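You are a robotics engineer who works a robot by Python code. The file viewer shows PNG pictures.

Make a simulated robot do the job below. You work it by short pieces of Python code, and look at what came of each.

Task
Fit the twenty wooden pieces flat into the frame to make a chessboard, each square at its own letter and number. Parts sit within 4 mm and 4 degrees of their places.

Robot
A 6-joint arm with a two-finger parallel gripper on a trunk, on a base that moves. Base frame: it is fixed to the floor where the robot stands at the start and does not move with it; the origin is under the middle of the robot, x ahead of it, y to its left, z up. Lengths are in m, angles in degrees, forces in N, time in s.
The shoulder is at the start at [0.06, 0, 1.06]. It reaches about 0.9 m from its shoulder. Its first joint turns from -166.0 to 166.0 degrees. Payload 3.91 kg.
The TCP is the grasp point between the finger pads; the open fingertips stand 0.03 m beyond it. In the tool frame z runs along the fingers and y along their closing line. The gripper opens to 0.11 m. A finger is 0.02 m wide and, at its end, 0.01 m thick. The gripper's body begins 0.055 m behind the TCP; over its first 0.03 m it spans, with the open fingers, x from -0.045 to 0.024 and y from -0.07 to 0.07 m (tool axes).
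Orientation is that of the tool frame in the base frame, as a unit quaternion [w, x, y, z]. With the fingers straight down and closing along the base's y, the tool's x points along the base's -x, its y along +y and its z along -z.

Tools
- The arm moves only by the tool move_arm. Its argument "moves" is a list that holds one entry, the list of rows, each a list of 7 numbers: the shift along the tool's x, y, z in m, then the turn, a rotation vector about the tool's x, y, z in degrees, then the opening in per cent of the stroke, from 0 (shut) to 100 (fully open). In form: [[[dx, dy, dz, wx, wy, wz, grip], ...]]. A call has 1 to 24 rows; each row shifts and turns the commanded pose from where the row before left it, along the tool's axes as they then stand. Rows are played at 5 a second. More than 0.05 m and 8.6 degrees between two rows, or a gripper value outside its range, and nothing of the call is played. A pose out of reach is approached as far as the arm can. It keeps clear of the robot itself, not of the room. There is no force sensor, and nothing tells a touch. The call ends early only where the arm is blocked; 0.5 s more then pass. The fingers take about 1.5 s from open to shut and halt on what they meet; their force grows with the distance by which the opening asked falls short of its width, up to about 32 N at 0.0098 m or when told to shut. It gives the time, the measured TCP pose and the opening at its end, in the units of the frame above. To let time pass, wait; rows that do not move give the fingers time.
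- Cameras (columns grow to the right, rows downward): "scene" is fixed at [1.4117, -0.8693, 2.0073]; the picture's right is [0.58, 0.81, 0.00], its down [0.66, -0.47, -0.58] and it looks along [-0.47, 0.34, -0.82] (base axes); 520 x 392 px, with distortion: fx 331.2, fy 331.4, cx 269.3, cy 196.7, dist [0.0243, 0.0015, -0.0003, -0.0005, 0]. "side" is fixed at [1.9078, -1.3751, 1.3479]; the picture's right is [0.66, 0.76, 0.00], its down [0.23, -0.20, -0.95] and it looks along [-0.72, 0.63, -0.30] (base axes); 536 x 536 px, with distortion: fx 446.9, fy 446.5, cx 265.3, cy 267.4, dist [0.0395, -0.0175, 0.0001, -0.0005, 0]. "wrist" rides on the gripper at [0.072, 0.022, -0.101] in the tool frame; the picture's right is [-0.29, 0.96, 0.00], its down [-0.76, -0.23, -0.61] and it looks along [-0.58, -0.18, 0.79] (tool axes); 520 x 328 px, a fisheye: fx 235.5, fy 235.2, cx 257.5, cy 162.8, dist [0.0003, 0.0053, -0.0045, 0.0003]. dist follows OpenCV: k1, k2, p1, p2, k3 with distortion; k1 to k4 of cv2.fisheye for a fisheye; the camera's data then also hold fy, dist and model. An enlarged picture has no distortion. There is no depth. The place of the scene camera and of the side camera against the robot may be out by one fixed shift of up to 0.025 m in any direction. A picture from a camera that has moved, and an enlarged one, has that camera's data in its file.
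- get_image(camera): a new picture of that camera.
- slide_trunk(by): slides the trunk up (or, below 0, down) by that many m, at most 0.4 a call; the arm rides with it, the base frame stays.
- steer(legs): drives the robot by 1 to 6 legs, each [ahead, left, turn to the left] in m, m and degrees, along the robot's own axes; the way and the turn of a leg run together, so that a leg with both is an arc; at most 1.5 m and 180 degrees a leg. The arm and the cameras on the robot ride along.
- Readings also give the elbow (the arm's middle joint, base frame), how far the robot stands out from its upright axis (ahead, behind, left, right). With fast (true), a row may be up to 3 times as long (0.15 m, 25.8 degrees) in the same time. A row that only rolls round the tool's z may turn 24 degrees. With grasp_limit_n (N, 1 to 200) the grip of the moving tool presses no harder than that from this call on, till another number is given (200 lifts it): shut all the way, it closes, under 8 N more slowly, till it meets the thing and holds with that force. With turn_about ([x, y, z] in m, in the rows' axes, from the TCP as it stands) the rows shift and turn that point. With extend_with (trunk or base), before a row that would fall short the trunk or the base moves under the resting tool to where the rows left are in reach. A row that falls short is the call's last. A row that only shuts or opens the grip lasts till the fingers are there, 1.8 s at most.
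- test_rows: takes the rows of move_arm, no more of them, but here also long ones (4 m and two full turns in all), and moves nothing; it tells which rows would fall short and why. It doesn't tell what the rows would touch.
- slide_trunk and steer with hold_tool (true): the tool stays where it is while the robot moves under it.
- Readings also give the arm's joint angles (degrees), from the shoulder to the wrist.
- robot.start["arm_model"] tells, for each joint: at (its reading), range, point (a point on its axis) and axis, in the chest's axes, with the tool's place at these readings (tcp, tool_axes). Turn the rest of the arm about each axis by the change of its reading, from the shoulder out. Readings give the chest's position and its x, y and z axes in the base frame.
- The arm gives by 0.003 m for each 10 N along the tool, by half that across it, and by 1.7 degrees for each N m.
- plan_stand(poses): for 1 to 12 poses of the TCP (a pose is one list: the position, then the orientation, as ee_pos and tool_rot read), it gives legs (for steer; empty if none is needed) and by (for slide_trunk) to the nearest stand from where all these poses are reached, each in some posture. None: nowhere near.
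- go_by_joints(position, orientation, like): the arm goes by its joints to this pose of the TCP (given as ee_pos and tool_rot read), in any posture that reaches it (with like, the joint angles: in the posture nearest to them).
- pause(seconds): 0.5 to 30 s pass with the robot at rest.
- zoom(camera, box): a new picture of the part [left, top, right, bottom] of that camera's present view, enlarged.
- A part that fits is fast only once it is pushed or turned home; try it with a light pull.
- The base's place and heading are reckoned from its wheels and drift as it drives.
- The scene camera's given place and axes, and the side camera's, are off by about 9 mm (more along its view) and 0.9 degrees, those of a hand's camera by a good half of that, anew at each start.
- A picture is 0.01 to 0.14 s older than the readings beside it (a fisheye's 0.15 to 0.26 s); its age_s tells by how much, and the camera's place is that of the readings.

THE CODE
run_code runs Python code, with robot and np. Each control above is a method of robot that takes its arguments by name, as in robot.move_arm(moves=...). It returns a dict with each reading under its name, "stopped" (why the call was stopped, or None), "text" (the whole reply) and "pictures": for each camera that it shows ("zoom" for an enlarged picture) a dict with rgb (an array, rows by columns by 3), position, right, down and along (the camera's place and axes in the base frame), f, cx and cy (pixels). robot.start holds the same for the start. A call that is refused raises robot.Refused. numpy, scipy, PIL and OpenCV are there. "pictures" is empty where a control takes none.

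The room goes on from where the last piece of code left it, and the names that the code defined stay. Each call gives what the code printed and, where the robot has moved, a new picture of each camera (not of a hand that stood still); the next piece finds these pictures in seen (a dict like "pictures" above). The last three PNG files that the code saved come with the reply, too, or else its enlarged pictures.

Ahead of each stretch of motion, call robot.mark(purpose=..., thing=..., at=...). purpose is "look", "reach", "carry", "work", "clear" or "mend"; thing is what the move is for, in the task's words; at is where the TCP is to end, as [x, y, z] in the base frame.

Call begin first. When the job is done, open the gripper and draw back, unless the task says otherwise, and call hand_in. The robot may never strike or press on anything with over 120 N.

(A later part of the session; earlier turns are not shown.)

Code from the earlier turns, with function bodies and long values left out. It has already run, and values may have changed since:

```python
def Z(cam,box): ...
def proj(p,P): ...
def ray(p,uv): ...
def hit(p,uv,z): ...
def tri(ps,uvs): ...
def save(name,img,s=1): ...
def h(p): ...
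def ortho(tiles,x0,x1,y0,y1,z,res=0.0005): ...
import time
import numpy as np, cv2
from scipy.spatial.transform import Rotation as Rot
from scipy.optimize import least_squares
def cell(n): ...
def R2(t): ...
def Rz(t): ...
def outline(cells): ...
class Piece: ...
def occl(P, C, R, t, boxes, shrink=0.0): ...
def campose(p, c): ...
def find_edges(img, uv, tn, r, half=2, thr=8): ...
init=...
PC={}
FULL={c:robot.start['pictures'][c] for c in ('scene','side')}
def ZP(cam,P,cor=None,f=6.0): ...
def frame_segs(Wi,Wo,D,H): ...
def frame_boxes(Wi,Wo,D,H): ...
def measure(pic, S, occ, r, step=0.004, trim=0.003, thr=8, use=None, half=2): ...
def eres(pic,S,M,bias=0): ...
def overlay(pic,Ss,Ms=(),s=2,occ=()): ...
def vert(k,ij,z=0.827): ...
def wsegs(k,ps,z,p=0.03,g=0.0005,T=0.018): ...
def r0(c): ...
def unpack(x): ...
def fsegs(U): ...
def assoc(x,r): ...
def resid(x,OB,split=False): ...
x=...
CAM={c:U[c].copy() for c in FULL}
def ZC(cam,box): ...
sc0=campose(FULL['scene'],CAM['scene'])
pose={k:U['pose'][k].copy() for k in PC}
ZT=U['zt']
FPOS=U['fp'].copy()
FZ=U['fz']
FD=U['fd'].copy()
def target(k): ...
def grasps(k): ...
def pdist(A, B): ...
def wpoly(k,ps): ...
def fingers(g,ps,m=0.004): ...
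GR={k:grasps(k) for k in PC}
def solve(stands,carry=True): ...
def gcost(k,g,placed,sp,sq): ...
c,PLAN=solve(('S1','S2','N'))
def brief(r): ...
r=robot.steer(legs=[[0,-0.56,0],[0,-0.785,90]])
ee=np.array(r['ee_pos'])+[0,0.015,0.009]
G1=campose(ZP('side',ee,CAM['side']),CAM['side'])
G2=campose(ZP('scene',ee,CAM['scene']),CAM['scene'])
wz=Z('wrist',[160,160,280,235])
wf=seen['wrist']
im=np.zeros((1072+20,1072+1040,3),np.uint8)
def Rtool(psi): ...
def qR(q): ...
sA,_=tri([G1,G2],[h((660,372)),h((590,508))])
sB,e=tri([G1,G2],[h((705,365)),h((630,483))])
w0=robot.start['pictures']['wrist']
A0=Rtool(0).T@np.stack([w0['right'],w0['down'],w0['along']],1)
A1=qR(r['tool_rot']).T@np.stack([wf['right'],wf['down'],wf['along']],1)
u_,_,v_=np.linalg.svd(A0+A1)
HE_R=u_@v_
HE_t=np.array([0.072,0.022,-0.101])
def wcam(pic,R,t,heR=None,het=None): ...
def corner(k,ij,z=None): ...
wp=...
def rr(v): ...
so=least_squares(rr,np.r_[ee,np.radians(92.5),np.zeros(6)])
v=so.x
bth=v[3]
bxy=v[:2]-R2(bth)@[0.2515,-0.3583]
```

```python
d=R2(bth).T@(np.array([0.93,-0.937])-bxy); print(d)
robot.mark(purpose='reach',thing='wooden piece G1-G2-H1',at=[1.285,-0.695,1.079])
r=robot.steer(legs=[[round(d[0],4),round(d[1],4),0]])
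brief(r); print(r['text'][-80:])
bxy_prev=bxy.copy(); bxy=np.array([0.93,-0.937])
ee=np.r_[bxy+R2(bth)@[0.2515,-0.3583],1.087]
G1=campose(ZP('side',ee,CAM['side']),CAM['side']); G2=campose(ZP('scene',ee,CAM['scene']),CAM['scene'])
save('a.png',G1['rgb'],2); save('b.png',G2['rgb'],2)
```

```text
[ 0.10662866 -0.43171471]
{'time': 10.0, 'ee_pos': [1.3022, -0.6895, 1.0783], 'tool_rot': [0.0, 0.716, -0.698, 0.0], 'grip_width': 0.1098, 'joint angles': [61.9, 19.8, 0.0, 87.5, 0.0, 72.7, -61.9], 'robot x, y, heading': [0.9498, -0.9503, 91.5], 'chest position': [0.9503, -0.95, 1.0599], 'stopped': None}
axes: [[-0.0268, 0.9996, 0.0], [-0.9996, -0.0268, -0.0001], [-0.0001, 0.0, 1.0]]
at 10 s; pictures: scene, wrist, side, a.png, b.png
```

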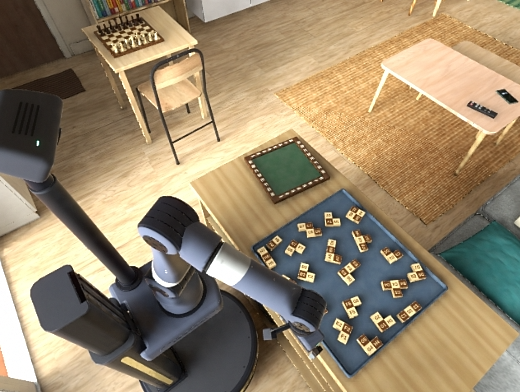

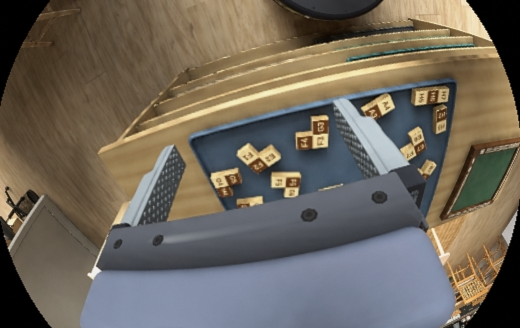

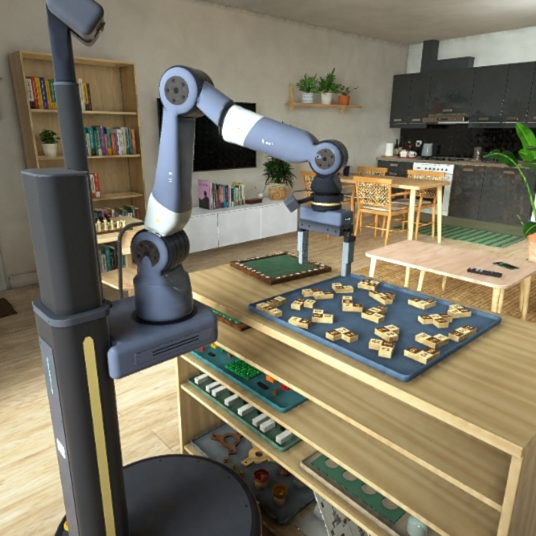

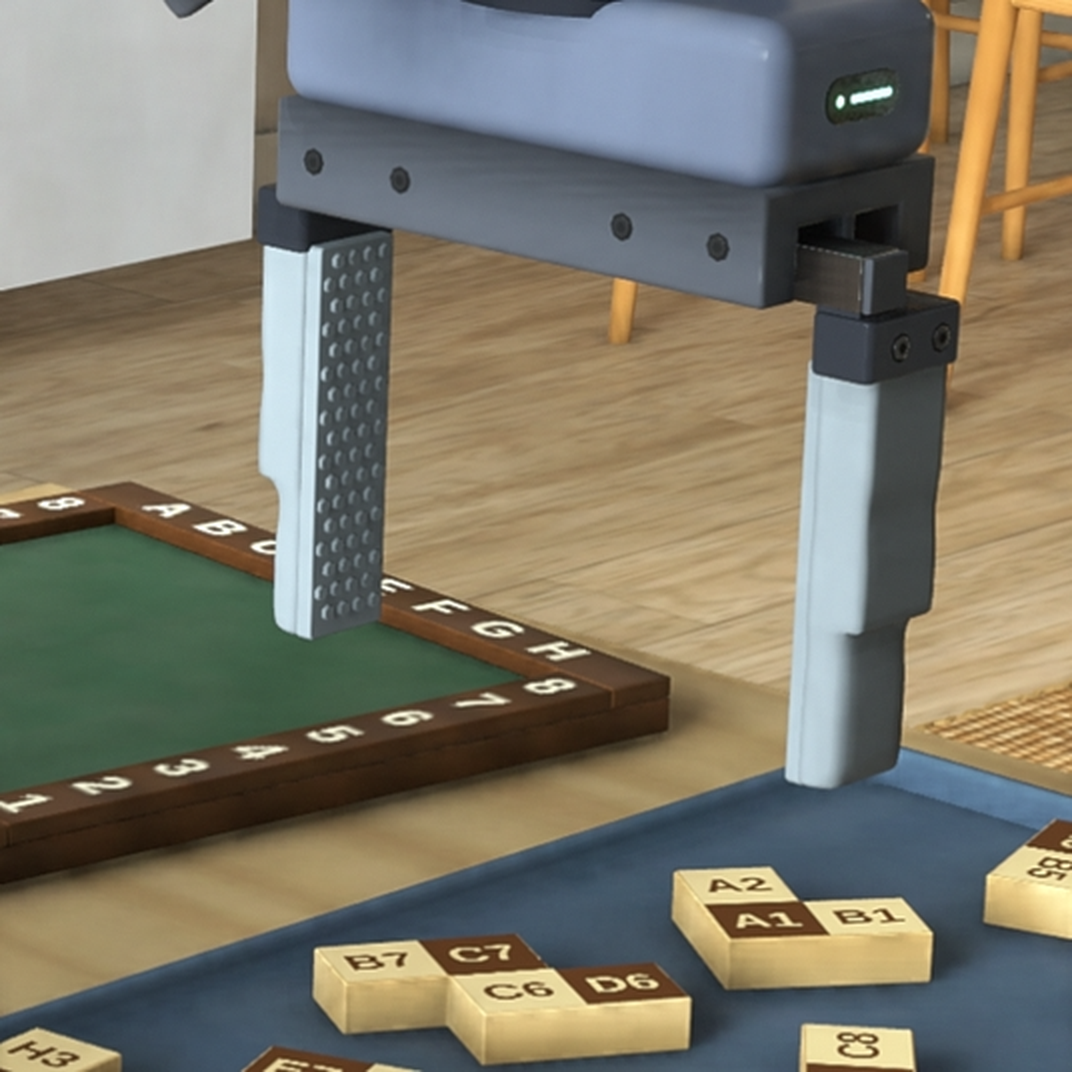

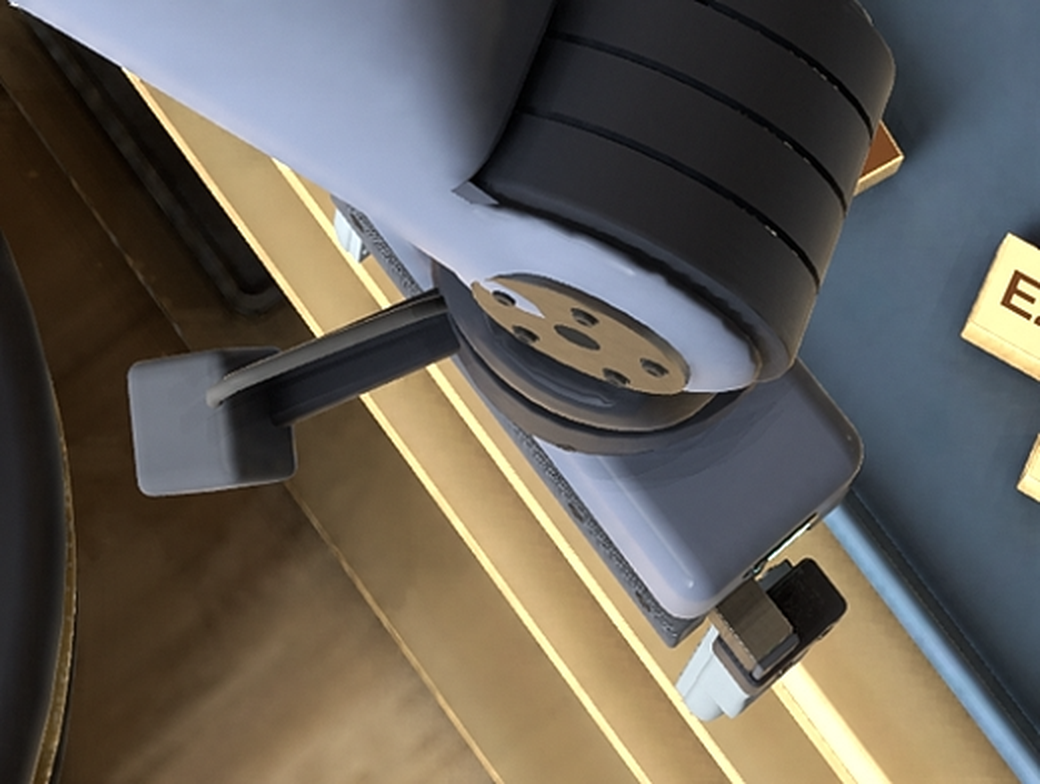

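```python
lib=r'''
GAP=0.0006; TH=0.0148
def hand_boxes(w,m=0.0015):
    B=[(np.array([-0.047,-0.072,-0.12]),np.array([0.0245+m,0.072,-0.055+m]))]
    for s in (-1,1):
        for (x,y1,z0,z1) in ((0.010,0.0105,0.0,0.030),(0.0105,0.0165,-0.042,0.005),(0.0135,0.02,-0.06,-0.04)):
            ys=sorted([s*(w/2-m*0.7),s*(w/2+y1+m)]); B.append((np.array([-x-m,ys[0],z0-m]),np.array([x+m,ys[1],z1+m])))
    return B
WB=[[100,20,260,180],[240,0,400,160],[165,95,325,255],[360,20,510,170],[20,80,170,230]]
def wpics(boxes=None): return [Z('wrist',b) for b in (boxes or WB)]
def obj_piece(k):
    R,t=STATE[k]; return dict(k=k,S=PC[k].segs(0.03,GAP,TH),B=PC[k].boxes(0.03,GAP,TH),R=R,t=t)
def obj_frame(): return dict(k=0,S=frame_segs(*FD),B=frame_boxes(*FD),R=Rz(FPOS[2]),t=np.r_[FPOS[:2],FZ])
def tray_occ():
    return (Rz(0.008),np.array([1.175,-0.33,0]),[(np.array(a),np.array(b)) for a,b in [((-.281,-.25,.81),(-.27,.25,.8275)),((.27,-.25,.81),(.281,.25,.8275)),((-.281,-.25,.81),(.281,-.2395,.8275)),((-.281,.2395,.81),(.281,.25,.8275))]])
def wS(o,R=None,t=None): return o['S']@(o['R'] if R is None else R).T+(o['t'] if t is None else t)
def grow(B,m): return [(lo-m,hi+m) for lo,hi in B]
def occs_for(o,objs,extra,m=0.0004):
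    return [(o['R'],o['t'],o['B'])]+[(q['R'],q['t'],grow(q['B'],m)) for q in objs if q is not o and (q['k']==0 or o['k']==0 or np.linalg.norm(q['t']-o['t'])<0.17)]+extra
def coarse(pics,R,t,objs,extra,rng=0.012,dzs=(0,),step=0.001,yaws=(0,)):
    data=[]
    for p in pics:
        c=wcam(p,R,t); g=cv2.GaussianBlur(p['rgb'].astype(np.float32).mean(2),(0,0),2.5); gx=cv2.Sobel(g,cv2.CV_32F,1,0); gy=cv2.Sobel(g,cv2.CV_32F,0,1)
        Ps=[];Ns=[]
        for o in objs:
            S=wS(o); P=np.concatenate([a+(b-a)*np.linspace(.1,.9,max(2,int(np.linalg.norm(b-a)/0.007)))[:,None] for a,b in S]); D=np.concatenate([np.tile(b-a,(max(2,int(np.linalg.norm(b-a)/0.007)),1)) for a,b in S])
            vis=((P-c['position'])@c['along'])>0.03
            for Ro,to,B in occs_for(o,objs,extra): vis&=~occl(P,c['position'],Ro,to,B,1e-4)
            P,D=P[vis],D[vis]; uv=proj(c,P); ok=(uv>0).all(1)&(uv[:,0]<g.shape[1])&(uv[:,1]<g.shape[0]); tn=proj(c,P+D*.01)-uv; tn/=np.linalg.norm(tn,axis=1,keepdims=True)
            Ps.append(P[ok]);Ns.append(np.c_[-tn[ok,1],tn[ok,0]])
        data.append((c,gx,gy,np.concatenate(Ps),np.concatenate(Ns)))
    a=np.arange(-rng,rng+1e-6,step); G=np.stack(np.meshgrid(a,a,np.array(dzs,float)),-1).reshape(-1,3); best=(-1,None,0)
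    for yw in yaws:
        sc=np.zeros(len(G))
        for c,gx,gy,P,N in data:
            if len(P)==0: continue
            uv=np.round(proj(c,(P[None]-G[:,None]-t)@Rz(yw)+t)).astype(int); u=uv[...,0].clip(0,gx.shape[1]-1); v=uv[...,1].clip(0,gx.shape[0]-1)
            gn=abs(gx[v,u]*N[:,0]+gy[v,u]*N[:,1]); gt=abs(-gx[v,u]*N[:,1]+gy[v,u]*N[:,0]); sc+=np.sqrt(np.maximum(gn-gt,0)).sum(1)
        if sc.max()>best[0]: best=(sc.max(),G[sc.argmax()],yw)
    return Rz(best[2])@R,t+best[1]
def localize(pics,R,t,w,held=None,rad=0.2,rng=0.008,dzs=(0,),yaws=(0,),tilt=0.003,free=None,rs=(7,3.5,2.5),skip=(),sig=(0.0003,0.004)):
    # tool pose in the map from wrist pictures; nearby pieces may shift a little (free: {k:(sig_xy,sig_yaw)})
    objs=[obj_piece(k) for k in PC if (held is None or k!=held[0]) and k not in skip and np.linalg.norm(STATE[k][1][:2]-t[:2])<rad]
    if np.linalg.norm(FPOS[:2]-t[:2])<rad+0.12: objs.append(obj_frame())
    def extra(R,t):
        e=[(R,t,hand_boxes(w)),tray_occ()]
        if held is not None: e.append((R@held[1],t+R@held[2],grow(PC[held[0]].boxes(0.03,GAP,TH),0.001)))
        return e
    R0=R.copy()
    if rng>0: R,t=coarse(pics,R,t,objs,extra(R,t),rng,dzs,yaws=yaws)
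    base=[(o['R'].copy(),o['t'].copy()) for o in objs]; pi=[i for i,o in enumerate(objs) if o['k']>0]
    sg=np.array([[(free or {}).get(objs[i]['k'],sig)[j] for j in (0,0,1)] for i in pi]).reshape(-1,3)
    v=np.zeros(6+3*len(pi)); Rb,tb=R.copy(),t.copy()
    def un(v):
        P=list(base)
        for n,i in enumerate(pi): d=v[6+3*n:9+3*n]; P[i]=(Rz(d[2])@base[i][0],base[i][1]+[d[0],d[1],0])
        return Rot.from_rotvec(v[3:6]).as_matrix()@Rb,tb+v[:3],P
    for r in rs:
        R,t,P=un(v)
        for o,(a,b) in zip(objs,P): o['R'],o['t']=a,b
        OB=[]
        for ip,p in enumerate(pics):
            c=wcam(p,R,t)
            for i,o in enumerate(objs):
                M=measure(c,wS(o),occs_for(o,objs,extra(R,t)),r,step=0.003,trim=0.002 if o['k'] else 0.004,thr=5 if o['k'] else 3)
                if M is not None and len(M['idx'])>0: M['P']=o['S'][M['idx'],0]+(o['S'][M['idx'],1]-o['S'][M['idx'],0])*M['t'][:,None]; OB.append((ip,i,M))
        def f(v,split=False):
            R,t,P=un(v); cs=[wcam(p,R,t) for p in pics]
            o=[((proj(cs[ip],M['P']@P[i][0].T+P[i][1])-M['e'])*M['n']).sum(1) for ip,i,M in OB]
            if split: return o
            e=np.concatenate(o); e=np.sign(e)*np.sqrt(np.log1p((e/0.7)**2))*0.7
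            return np.r_[e*0.5,(R[:2,2]-R0[:2,2])/tilt,(v[6:].reshape(-1,3)/sg).ravel()]
        v=least_squares(f,v,x_scale=np.r_[[.001]*3,[.01]*3,[.001,.001,.02]*len(pi)],max_nfev=12,diff_step=None,method='lm').x
    R,t,P=un(v); e=f(v,True); ea=np.concatenate(e); cnt={}
    for (ip,i,M),ee_ in zip(OB,e): cnt[objs[i]['k']]=cnt.get(objs[i]['k'],0)+int((abs(ee_)<1.2).sum())
    for o,(a,b) in zip(objs,P): o['R'],o['t']=a,b
    return dict(R=R,t=t,n=len(ea),med=np.median(abs(ea)),inl=np.mean(abs(ea)<1.2),objs=objs,cnt=cnt,d={objs[i]['k']:v[6+3*n:9+3*n] for n,i in enumerate(pi)},OB=OB,extra=extra(R,t))
def show(pic,L,more=(),s=2):
    occ=[(o['R'],o['t'],o['B']) for o in L['objs']]+L['extra'][:2]
    return overlay(wcam(pic,L['R'],L['t']),[wS(o) for o in L['objs']]+list(more),s=s,occ=occ)
def yaw_of(R): return np.arctan2(-R[0,1],R[1,1])
def pr(L,tag=''):
    print(tag,'t',(L['t']*1000).round(1),'yaw %.2f'%np.degrees(yaw_of(L['R'])),'tilt',np.degrees(L['R'][:2,2]).round(2),'n',L['n'],'med %.2f inl %.2f'%(L['med'],L['inl']))
def finger_segs(w,a,dl):
    S=[]
    for s in (-1,1):
        y=s*(w/2+dl)
        S+=[[(-a+.001,y,.03),(a-.001,y,.03)],[(-a,y,.029),(-a,y,-0.005)],[(a,y+s*.0005,.03),(a,y+s*.0026,.03)]]
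    return np.array(S)
'''
open('lib3.py','w').write(lib); exec(lib)
STATE={k:(Rz(pose[k][2]),np.r_[pose[k][:2],ZT]) for k in PC}
P1=wpics(); F1=wpics([[125,135,205,215],[320,90,400,170]]); w_1=r['grip_width']
HE_t=np.array([0.072,0.022,-0.101])+[0.0046,0.0027,-0.0035]
I3=np.eye(3)
save('a.png',np.hstack([overlay(wcam(p,I3,np.zeros(3)),[finger_segs(0.1098,0.01,0.0007)],s=1.8) for p in F1]))
t0=time.time()
L1=localize(P1,Rtool(bth),ee,w_1,rad=0.45,rng=0.015,yaws=(-.01,0,.01)); pr(L1); print(time.time()-t0,L1['cnt'])
save('b.png',np.hstack([show(p,L1,s=1.8) for p in P1[1:3]]))
```

```text
t [1291.1 -674.6 1087. ] yaw 91.34 tilt [-0.27 -0.11] n 1634 med 0.27 inl 0.95
6.483796834945679 {13: 106, 14: 367, 15: 391, 17: 157, 19: 164, 20: 124, 11: 110, 12: 24, 18: 105}
at 10 s; pictures: a.png, b.png
```

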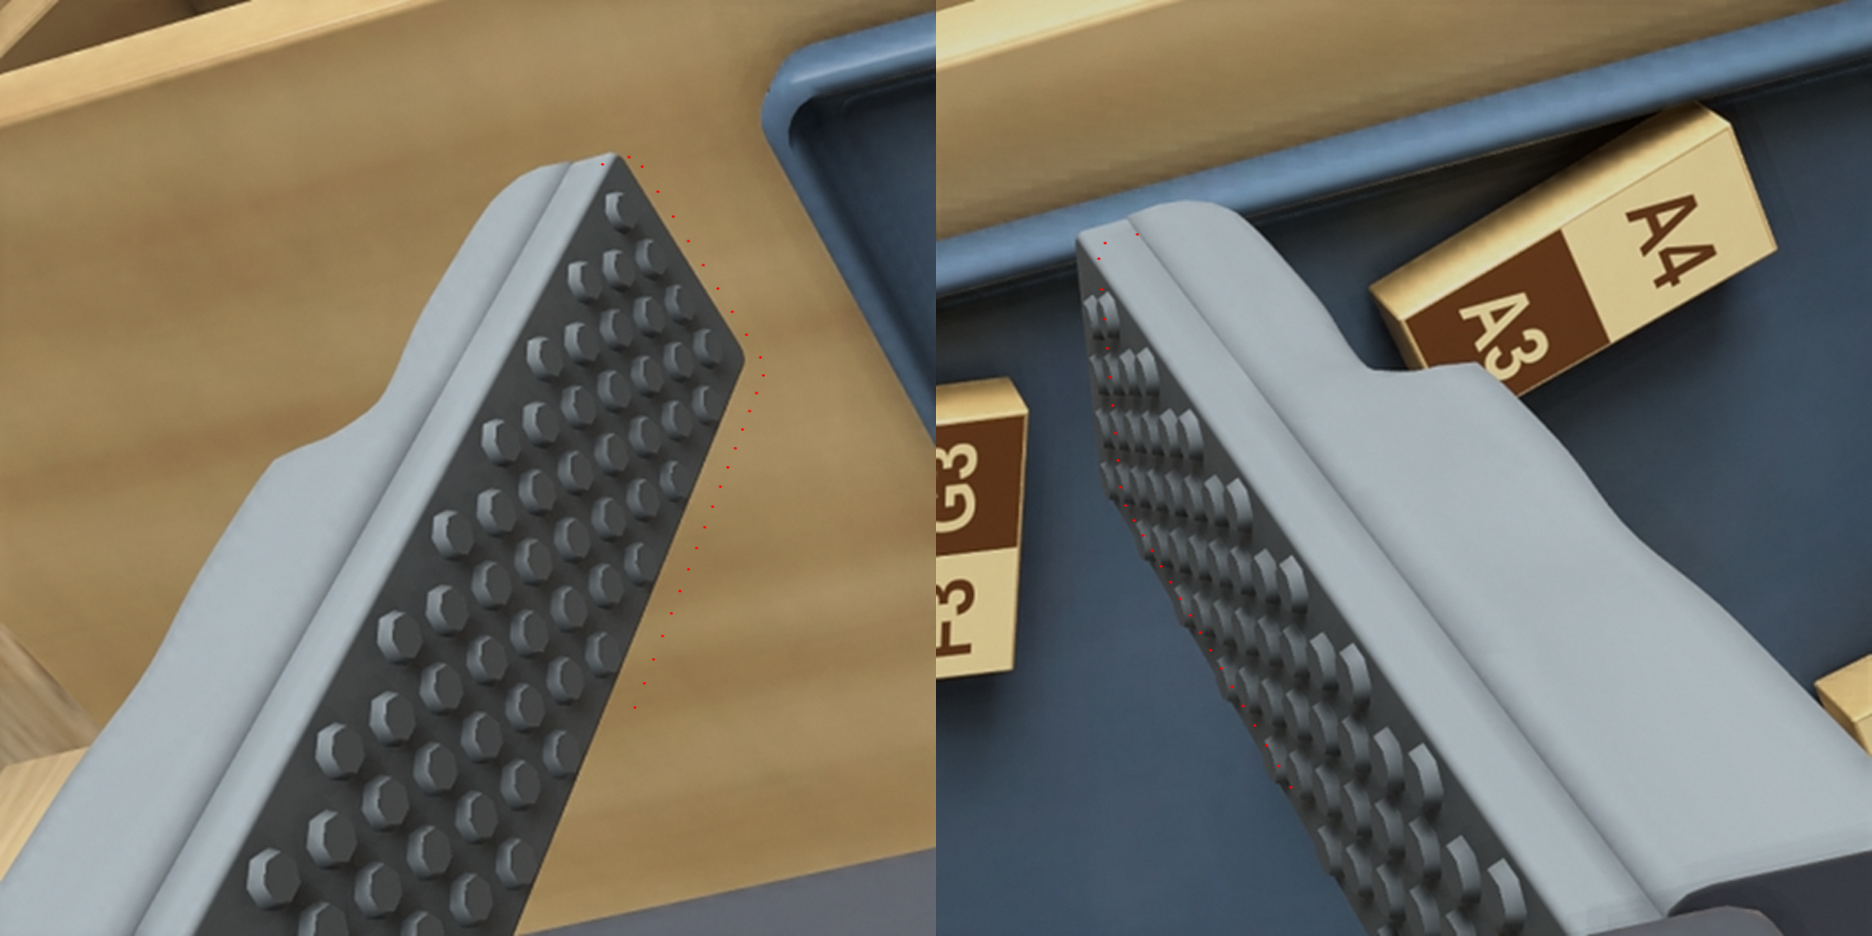

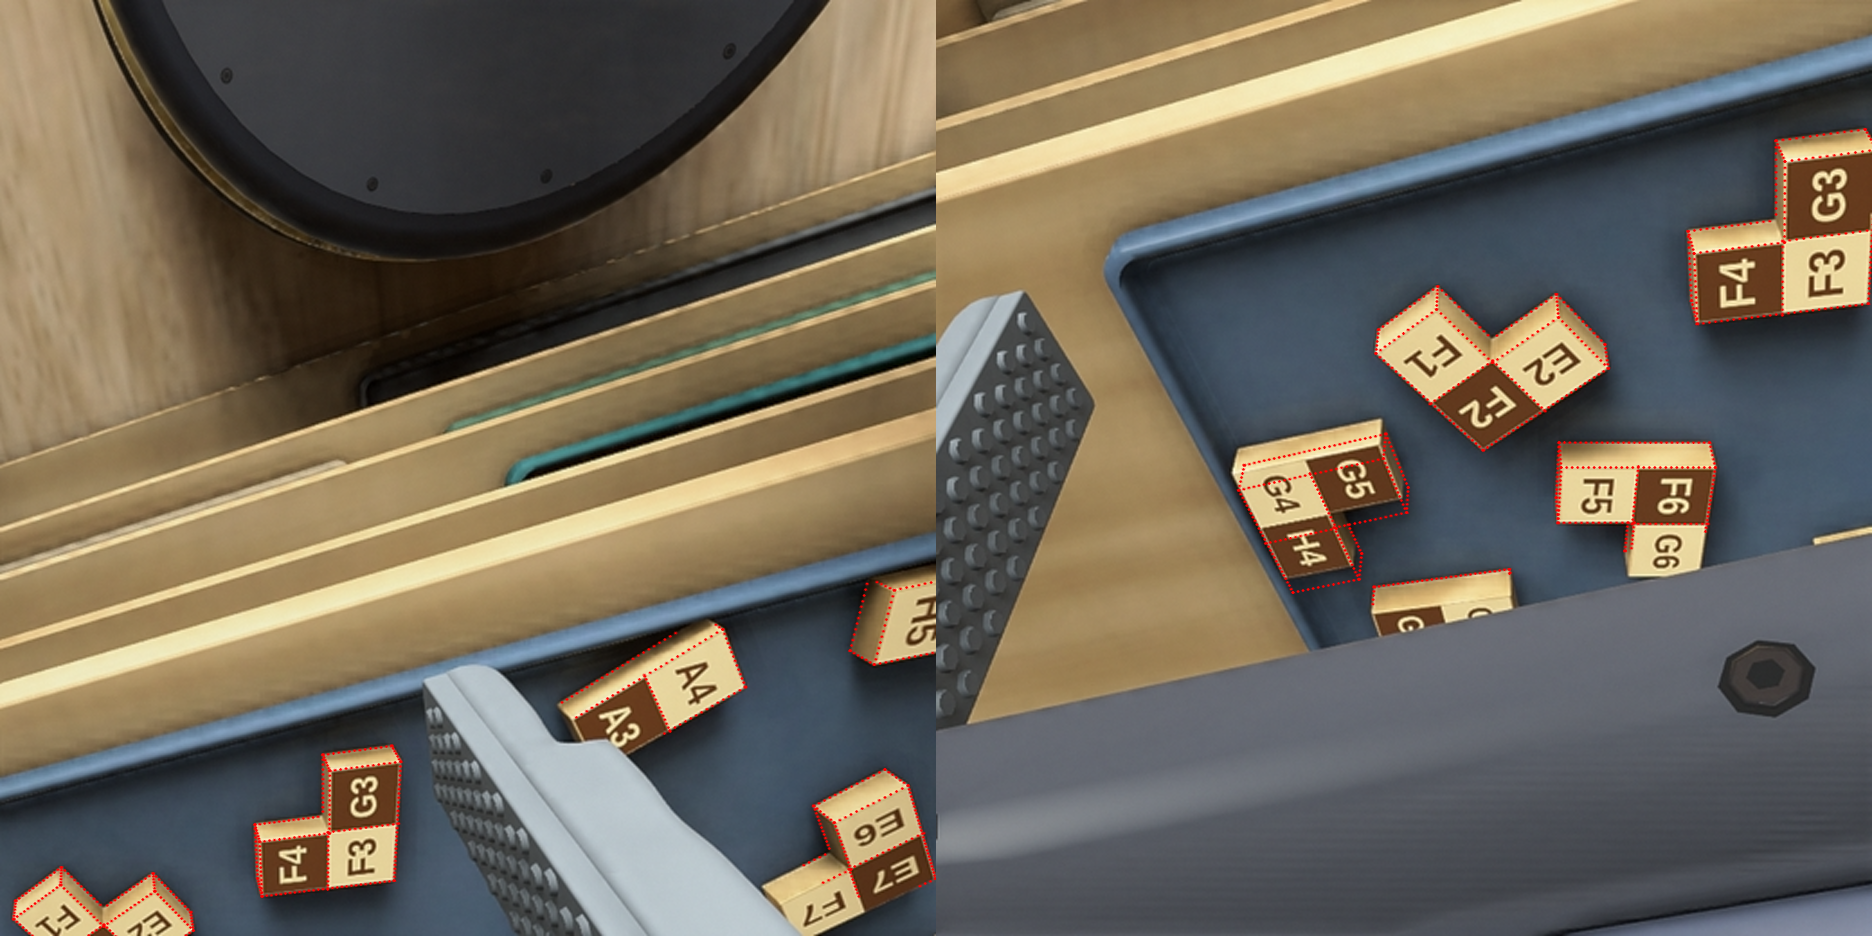

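```python
xo=x.copy()
for k,d in init.items():
    pc=PC[k]; W0=np.array([(0.8+u*0.0005,0.05-v*0.0005,0.827) for u,v in d.values()])
    W=hit(sc0,proj(FULL['scene'],W0),ZT)[:,:2]; L=(np.array(pc.cells)+0.5-pc.c)*0.03; Wc=W-W.mean(0)
    th=np.arctan2((L[:,0]*Wc[:,1]-L[:,1]*Wc[:,0]).sum(),(L*Wc).sum()); dd=np.r_[W.mean(0),th]-pose[k]
    if np.linalg.norm(dd[:2])>0.0008 or abs(dd[2])>0.015: print('far',k,dd.round(4)); x[25+3*(k-1):28+3*(k-1)]=np.r_[W.mean(0),th]
for rr_ in (3,2,2):
    OB=assoc(x,rr_); sol=least_squares(resid,x,args=(OB,),loss='cauchy',f_scale=0.4,x_scale='jac',max_nfev=25); x=sol.x
U=unpack(x); print(np.median(abs(sol.fun)).round(3),{k:np.round(v,5) for k,v in U.items() if k not in('pose','b')},U['b'])
RR=resid(x,OB,True)
print([(c[:2],k,round(float(np.mean(abs(e)<0.8)),2)) for (c,k,p_,M),e in zip(OB,RR) if k>0])
pose={k:U['pose'][k].copy() for k in PC}; ZT=U['zt']; FPOS=U['fp'].copy(); FZ=U['fz']; FD=U['fd'].copy(); CAM={c:U[c].copy() for c in FULL}
STATE={k:(Rz(pose[k][2]),np.r_[pose[k][:2],ZT]) for k in PC}
# finger pads: first by picked corners, then by edges
cs=[(0,(616,152),(1,-1)),(0,(746,358),(-1,-1)),(1,(1077-936,232),(1,1)),(1,(1103-936,488),(-1,1))]
def fr(v):
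    c=[wcam(p,I3,np.zeros(3),Rot.from_rotvec(v[3:6]).as_matrix()@HE_R,v[:3]) for p in F1]
    return np.r_[np.concatenate([proj(c[i],np.array([sx*v[6],sy*(0.0549+v[7]),0.03]))-((np.array(u)+.5)/1.8-.5) for i,u,(sx,sy) in cs]),v[3:6]/0.004,(v[6]-0.01)/0.0004,(v[7]-0.0007)/0.0003]
so=least_squares(fr,np.r_[HE_t,0,0,0,0.01,0.0007]); print(so.x.round(5),so.fun.round(1))
```

```text
far 1 [ 0.     -0.0002  0.0158]
far 2 [-0.     -0.     -0.0224]
far 4 [ 0.0004 -0.0003 -0.024 ]
far 5 [ 0.0002 -0.0012 -0.0035]
far 7 [ 0.0009 -0.0004 -0.0036]
far 8 [ 0.0004  0.     -0.0156]
far 13 [-0.0002 -0.0082 -0.0171]
far 15 [ 0.0001 -0.0002  0.0184]
far 20 [0.0003 0.0009 0.0189]
0.212 {'scene': array([-0.00082,  0.00324, -0.0019 ,  0.005  , -0.01049,  0.00152]), 'side': array([ 0.00082, -0.00324,  0.0019 ,  0.00163, -0.00163,  0.00098]), 'zt': np.float64(0.83184), 'g': np.float64(0.00073), 'T': np.float64(0.01471), 'fp': array([ 0.65356, -0.21496, -0.11276]), 'fz': np.float64(0.82978), 'fd': array([0.24134, 0.29194, 0.00695, 0.01904])} {'scene': np.float64(0.3431302122960552), 'side': np.float64(0.35435234520064135)}
[('sc', 1, 0.87), ('sc', 2, 1.0), ('sc', 3, 1.0), ('sc', 4, 0.9), ('sc', 5, 0.97), ('sc', 6, 0.86), ('sc', 7, 0.96), ('sc', 8, 0.9), ('sc', 9, 0.91), ('sc', 10, 0.95), ('sc', 11, 0.93), ('sc', 12, 0.96), ('sc', 13, 0.93), ('sc', 14, 0.86), ('sc', 15, 1.0), ('sc', 16, 1.0), ('sc', 17, 0.96), ('sc', 18, 1.0), ('sc', 19, 0.9), ('sc', 20, 0.98), ('si', 1, 0.99), ('si', 2, 0.98), ('si', 3, 0.93), ('si', 4, 0.87), ('si', 5, 0.98), ('si', 6, 0.78), ('si', 7, 0.94), ('si', 8, 0.95), ('si', 9, 0.87), ('si', 10, 0.91), ('si', 11, 0.88), ('si', 12, 0.92), ('si', 13, 0.72), ('si', 14, 0.83), ('si', 15, 0.97), ('si', 16, 0.95), ('si', 17, 0.99), ('si', 18, 0.94), ('si', 19, 0.98), ('si',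 20, 1.0)]
[ 7.5510e-02  2.6040e-02 -1.0466e-01 -4.2000e-04  8.0000e-05  2.9900e-03
  9.8800e-03  7.1000e-04] [-0.6 -1.1  0.5  0.9 -0.   1.2  0.1 -1.  -0.1  0.   0.7 -0.3  0. ]
at 10 s; pictures: none, as the robot has not moved
```

```python
HE_t=so.x[:3].copy(); HE_R=Rot.from_rotvec(so.x[3:6]).as_matrix()@HE_R
L1=localize(P1,Rtool(np.radians(91.3)),L1['t'],w_1,rad=0.45,rng=0.004); pr(L1); print({k:(v*1000).round(2) for k,v in L1['d'].items()})
lib=r'''
def wrap(a): return (a+np.pi)%(2*np.pi)-np.pi
def ease(s): s=np.clip(s,0,1); return s*s*(3-2*s)
def trap(s,a=0.22):
    s=np.clip(s,0,1); v=1/(1-a)
    return np.where(s<a,v*s*s/(2*a),np.where(s>1-a,1-v*(1-s)**2/(2*a),v*(s-a/2)))
def Rof(q): return Rot.from_rotvec([q[4],q[5],0]).as_matrix()@Rtool(q[3])
def rows_of(Q,G):
    # Q: commanded poses in the robot's own frame [x,y,z,yaw,tiltx,tilty], from the present one on
    rows=[]
    for a,b,g in zip(Q[:-1],Q[1:],G):
        Ra,Rb=Rof(a),Rof(b)
        rows.append([float(v) for v in np.r_[Ra.T@(b[:3]-a[:3]),np.degrees(Rot.from_matrix(Ra.T@Rb).as_rotvec()),g]])
    return rows
def okrows(rows,m=0.049,deg=8.5): return all(np.linalg.norm(r[:3])<=m and np.linalg.norm(r[3:6])<=deg for r in rows)
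def pct(w): return float(np.clip(w/0.11*100,0,100))
def arc(q0,q1,top=None,lift=0,nmin=3,tail=0.0,m=0.045,deg=8.5):
    # flowing path q0->q1: 'lift' rows go straight up first; the height bulges to 'top'; 'tail' m of the end go straight down
    for n in range(nmin,60):
        Q=[q0.copy()]; qa=q0.copy()
        for dz in (lift or []): qa=qa.copy(); qa[2]+=dz; Q.append(qa)
        s=np.arange(1,n+1)/n; hs=trap(s/(0.9 if tail else 1)); ys=trap(s/(0.95 if tail else 1),0.1)
        if top is None: zs=qa[2]+(q1[2]-qa[2])*ease(s)
        else: zs=qa[2]+(top-qa[2])*np.sin(np.clip(s/0.3,0,1)*np.pi/2)+(q1[2]-top)*ease((s-0.6)/0.4)
        for a,y,z in zip(hs,ys,zs):
            q=qa+(q1-qa)*a; q[2]=z; q[3]=qa[3]+(q1[3]-qa[3])*y; Q.append(q)
        if okrows(rows_of(Q,[0]*len(Q)),m,deg): return Q
    raise Exception('no path')
'''
open('lib4.py','w').write(lib); exec(lib)
ST={'S1':(0.93,-0.937,np.radians(91.3)),'S2':(0.74,-0.94,np.radians(91.3)),'N':(0.955,0.305,np.radians(-89))}
def unwrapped(psiW,xy,st):
    p=R2(st[2]).T@(np.array(xy)-st[:2]); az=np.arctan2(p[1],p[0]-0.06); j6=wrap(az-(psiW-st[2])); return az-j6,j6
def flips(plan,psi0):
    best={None:(0,psi0,[])}
    for k,gi,nm,sp,sq,dr in plan:
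        g=GR[k][gi]; new={}; t=target(k)
        for f in (0,1):
            off=g['ax']*np.pi/2-np.pi/2+f*np.pi
            a,ja=unwrapped(pose[k][2]+off,pose[k][:2]+R2(pose[k][2])@g['loc'],ST[sp]); b,jb=unwrapped(t[2]+off,t[:2]+R2(t[2])@g['loc'],ST[sq])
            if max(abs(ja),abs(jb))>np.radians(166): continue
            c=lambda d: max(abs(np.degrees(d)),60)+3*max(abs(np.degrees(d))-165,0)
            new[f]=min([(c0+c(a-p0)+c(b-a),b,l+[(k,f,round(np.degrees(a-p0)),round(np.degrees(b-a)),round(np.degrees(ja)),round(np.degrees(jb)))]) for c0,p0,l in best.values()])
        best=new
    return min(best.values())
c,_,FL=flips(PLAN,0.0); print(c); [print(f) for f in FL]
FLIP={f[0]:f[1] for f in FL}; GRASP={p[0]:GR[p[0]][p[1]] for p in PLAN}
```

```text
t [1292.5 -675.9 1087. ] yaw 91.49 tilt [-0.23 -0.08] n 1676 med 0.25 inl 0.97
{5: array([0., 0., 0.]), 6: array([0., 0., 0.]), 9: array([0., 0., 0.]), 10: array([0., 0., 0.]), 11: array([ 0.  ,  0.12, -0.36]), 12: array([0.01, 0.02, 0.08]), 13: array([-0.07,  0.01, -0.6 ]), 14: array([-0.13, -0.03, -1.18]), 15: array([ 0.02, -0.13, -0.4 ]), 16: array([0., 0., 0.]), 17: array([0.02, 0.1 , 0.17]), 18: array([ 0.02,  0.01, -0.31]), 19: array([ 0.1 , -0.07, -0.25]), 20: array([ 0.05, -0.03, -0.37])}
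3423.998856116769
(12, 1, 84, -91, -126, 26)
(13, 1, 96, -96, -138, 23)
(18, 1, 14, -14, -9, 23)
(15, 1, -1, 91, -32, -63)
(14, 1, 31, -31, -160, -59)
(11, 1, -9, -81, -115, 10)
(16, 1, 45, -45, -81, 21)
(20, 0, 29, -119, -69, 113)
(19, 1, -86, 87, 148, 72)
(3, 0, 91, 89, 40, -116)
(7, 0, -28, -62, -51, -30)
(10, 0, -83, 173, 113, -119)
(17, 0, -61, -29, -18, -28)
(2, 1, -14, -166, 42, 156)
(4, 0, 163, 107, 70, -123)
(6, 0, 4, -94, -44, -24)
(8, 1, -22, -68, 30, 56)
(9, 1, 137, -137, -25, 49)
(1, 0, 25, 65, 81, -36)
(5, 0, -24, 114, 69, -121)
at 10 s; pictures: none, as the robot has not moved
```

```python
lib=r'''
LOG=[]
def q2W(q,B=None):
    B=BASE if B is None else B
    return Rz(B[3])@Rof(q), Rz(B[3])@q[:3]+B[:3]
def W2q(t,psi):
    p=Rz(BASE[3]).T@(t-BASE[:3]); az=np.arctan2(p[1],p[0]-0.06)
    return np.r_[p,az-wrap(az-(psi-BASE[3])),0,0]
def atB(q):
    # the commanded place in the readings' frame
    o=LAST['robot x, y, heading']; return [round(float(v),3) for v in Rz(np.radians(o[2]))@q[:3]+[o[0],o[1],0]]
def play(Q,G,purpose=None,thing=None,at=None,**kw):
    global CMD,GRIP,LAST
    if np.isscalar(G): G=[G]*(len(Q)-1)
    rows=rows_of(Q,G)
    if purpose: robot.mark(purpose=purpose,thing=thing,at=atB(Q[-1] if at is None else at))
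    for i in range(0,len(rows),24):
        r=robot.move_arm(moves=[rows[i:i+24]],**kw); LAST=r; j=min(i+24,len(rows)); CMD=Q[j].copy(); GRIP=G[j-1]
        extra=[l for l in r['text'].split('\n') if l.split(':')[0] not in ('time','ee_pos','tool_rot','grip_width','joint angles','elbow','trunk travel left (down, up)','robot x, y, heading','stands out','chest position','chest axes')]
        if r['stopped'] or extra: print('!!',r['stopped'],extra)
        if r['stopped'] or any('short' in l or 'block' in l for l in extra): raise Exception('move did not end as planned')
    LOG.append(dict(q=CMD.copy(),r={k:v for k,v in r.items() if k!='pictures'}))
    return r
def nameof(k): return 'wooden piece '+'-'.join(sorted(PC[k].names))
def grasp_pose(k,depth):
    g=GRASP[k]; R,t=STATE[k]; th=np.arctan2(R[1,0],R[0,0])
    return t+R@np.r_[g['loc'],0]+[0,0,0.03-depth], th+g['ax']*np.pi/2-np.pi/2+FLIP[k]*np.pi
def readpose(r):
    # the measured pose in the robot's own frame
    A=np.array(r['chest axes']).T; o=r['robot x, y, heading']; th=np.arctan2(A[1,0],A[0,0])
    R=Rz(th).T@qR(r['tool_rot']); return R,Rz(th).T@(np.array(r['ee_pos'])-[o[0],o[1],0])
'''
open('lib5.py','w').write(lib); exec(lib)
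LAST=r; CMD=np.array([0.2515,-0.3583,1.0785,0,0,0.]); GRIP=100
th=np.radians(91.45); BASE=np.r_[L1['t']-Rz(th)@CMD[:3],th]; print(BASE)
VIEWS=[dict(q=CMD.copy(),st='S1',L=L1,pics=P1,fp=F1,w=w_1)]
k=12; t,psi=grasp_pose(k,-0.022); q1=W2q(t,psi); print(q1,np.hypot(q1[0]-.06,q1[1]))
Q=arc(CMD,q1,m=0.04,deg=7.5); print(len(Q))
G=list(np.linspace(100,pct(GRASP[k]['w']+0.011),len(Q)-4))+[pct(GRASP[k]['w']+0.011)]*3
print(robot.test_rows(moves=[rows_of(Q,G)])['text'])
```

```text
[ 0.94067977 -0.93636444  0.00853329  1.5961036 ]
[ 0.55596401 -0.44786268  0.87530617  1.45486766  0.          0.        ] 0.6682524137295548
14
every row is in reach
at 10 s; pictures: scene, wrist, side
```

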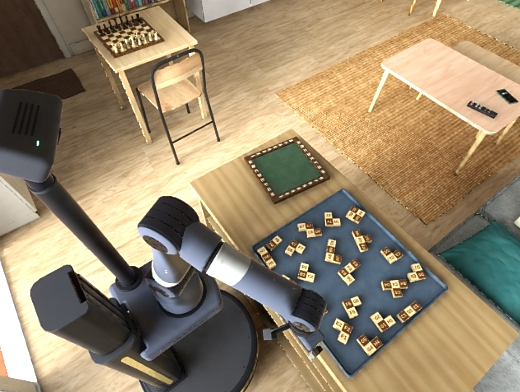

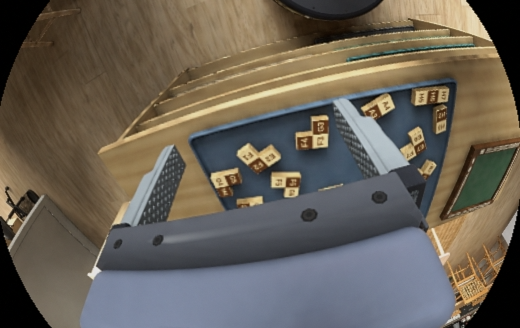

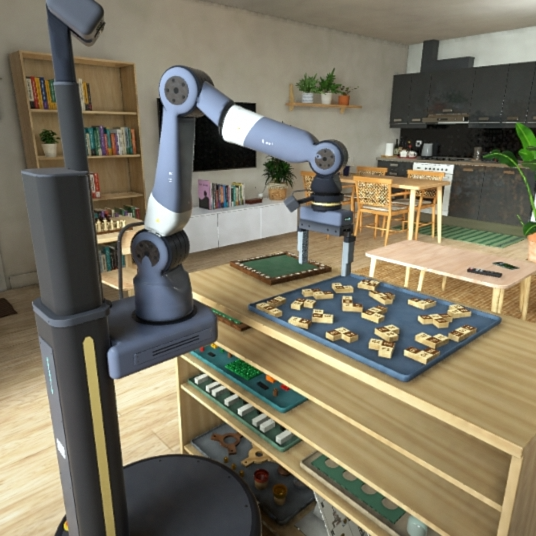

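```python
r=play(Q,G,'reach',nameof(k)); brief(r); print(r['trunk travel left (down, up)'])
Rr,tr=readpose(r); print('read-cmd',((tr-CMD[:3])*1000).round(1),np.degrees(Rot.from_matrix(Rr@Rof(CMD).T).as_rotvec()).round(2))
w=r['grip_width']; P2=wpics()
def fpics(w):
    out=[]
    for s_ in (-1,1):
        u,v=proj(wcam(wf,I3,np.zeros(3)),np.array([0,s_*(w/2+0.002),0.022])); out.append(Z('wrist',[int(u-40),int(v-40),int(u+40),int(v+40)]))
    return out
F2=fpics(w)
Rp,tp=q2W(CMD); L2=localize(P2,Rp,tp,w,rng=0.01,dzs=(-.003,0,.003)); pr(L2); print('pred',(tp*1000).round(1),np.degrees(yaw_of(Rp)),L2['cnt'])
S2=campose(ZP('side',tp-[0,0,0.01],CAM['side']),CAM['side'])
save('a.png',np.hstack([overlay(wcam(p,I3,np.zeros(3)),[finger_segs(w,0.00988,0.0007)],s=1.8) for p in F2]))
save('b.png',np.hstack([show(p,L2,s=1.8) for p in P2[1:3]]))
save('c.png',overlay(S2,[finger_segs(w,0.00988,0.0007)@L2['R'].T+L2['t'],wS(obj_piece(12))],s=2.5))
```

```text
!! None ["joints allow a turn about the tool's z of: [290.0, -40.0]"]
{'time': 13.7, 'ee_pos': [1.3824, -0.3819, 0.8757], 'tool_rot': [-0.002, 0.999, -0.043, 0.0], 'grip_width': 0.0399, 'joint angles': [42.1, 75.0, 0.0, 27.3, 0.0, 77.5, -125.6], 'robot x, y, heading': [0.9497, -0.9503, 91.5], 'chest position': [0.9498, -0.9491, 1.0599], 'stopped': None}
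[-0.5, 0.09]
read-cmd [0.6 0.1 0.4] [-0.02 -0.23  0.18]
 t [1370.9 -370.   885.8] yaw 175.02 tilt [0.03 0.03] n 1324 med 0.27 inl 0.89
pred [1374.3 -369.2  883.8] 174.80777650549922 {5: 176, 6: 242, 12: 243, 11: 91, 13: 210, 14: 221}
at 14 s; pictures: scene, wrist, side, a.png, b.png, c.png
```

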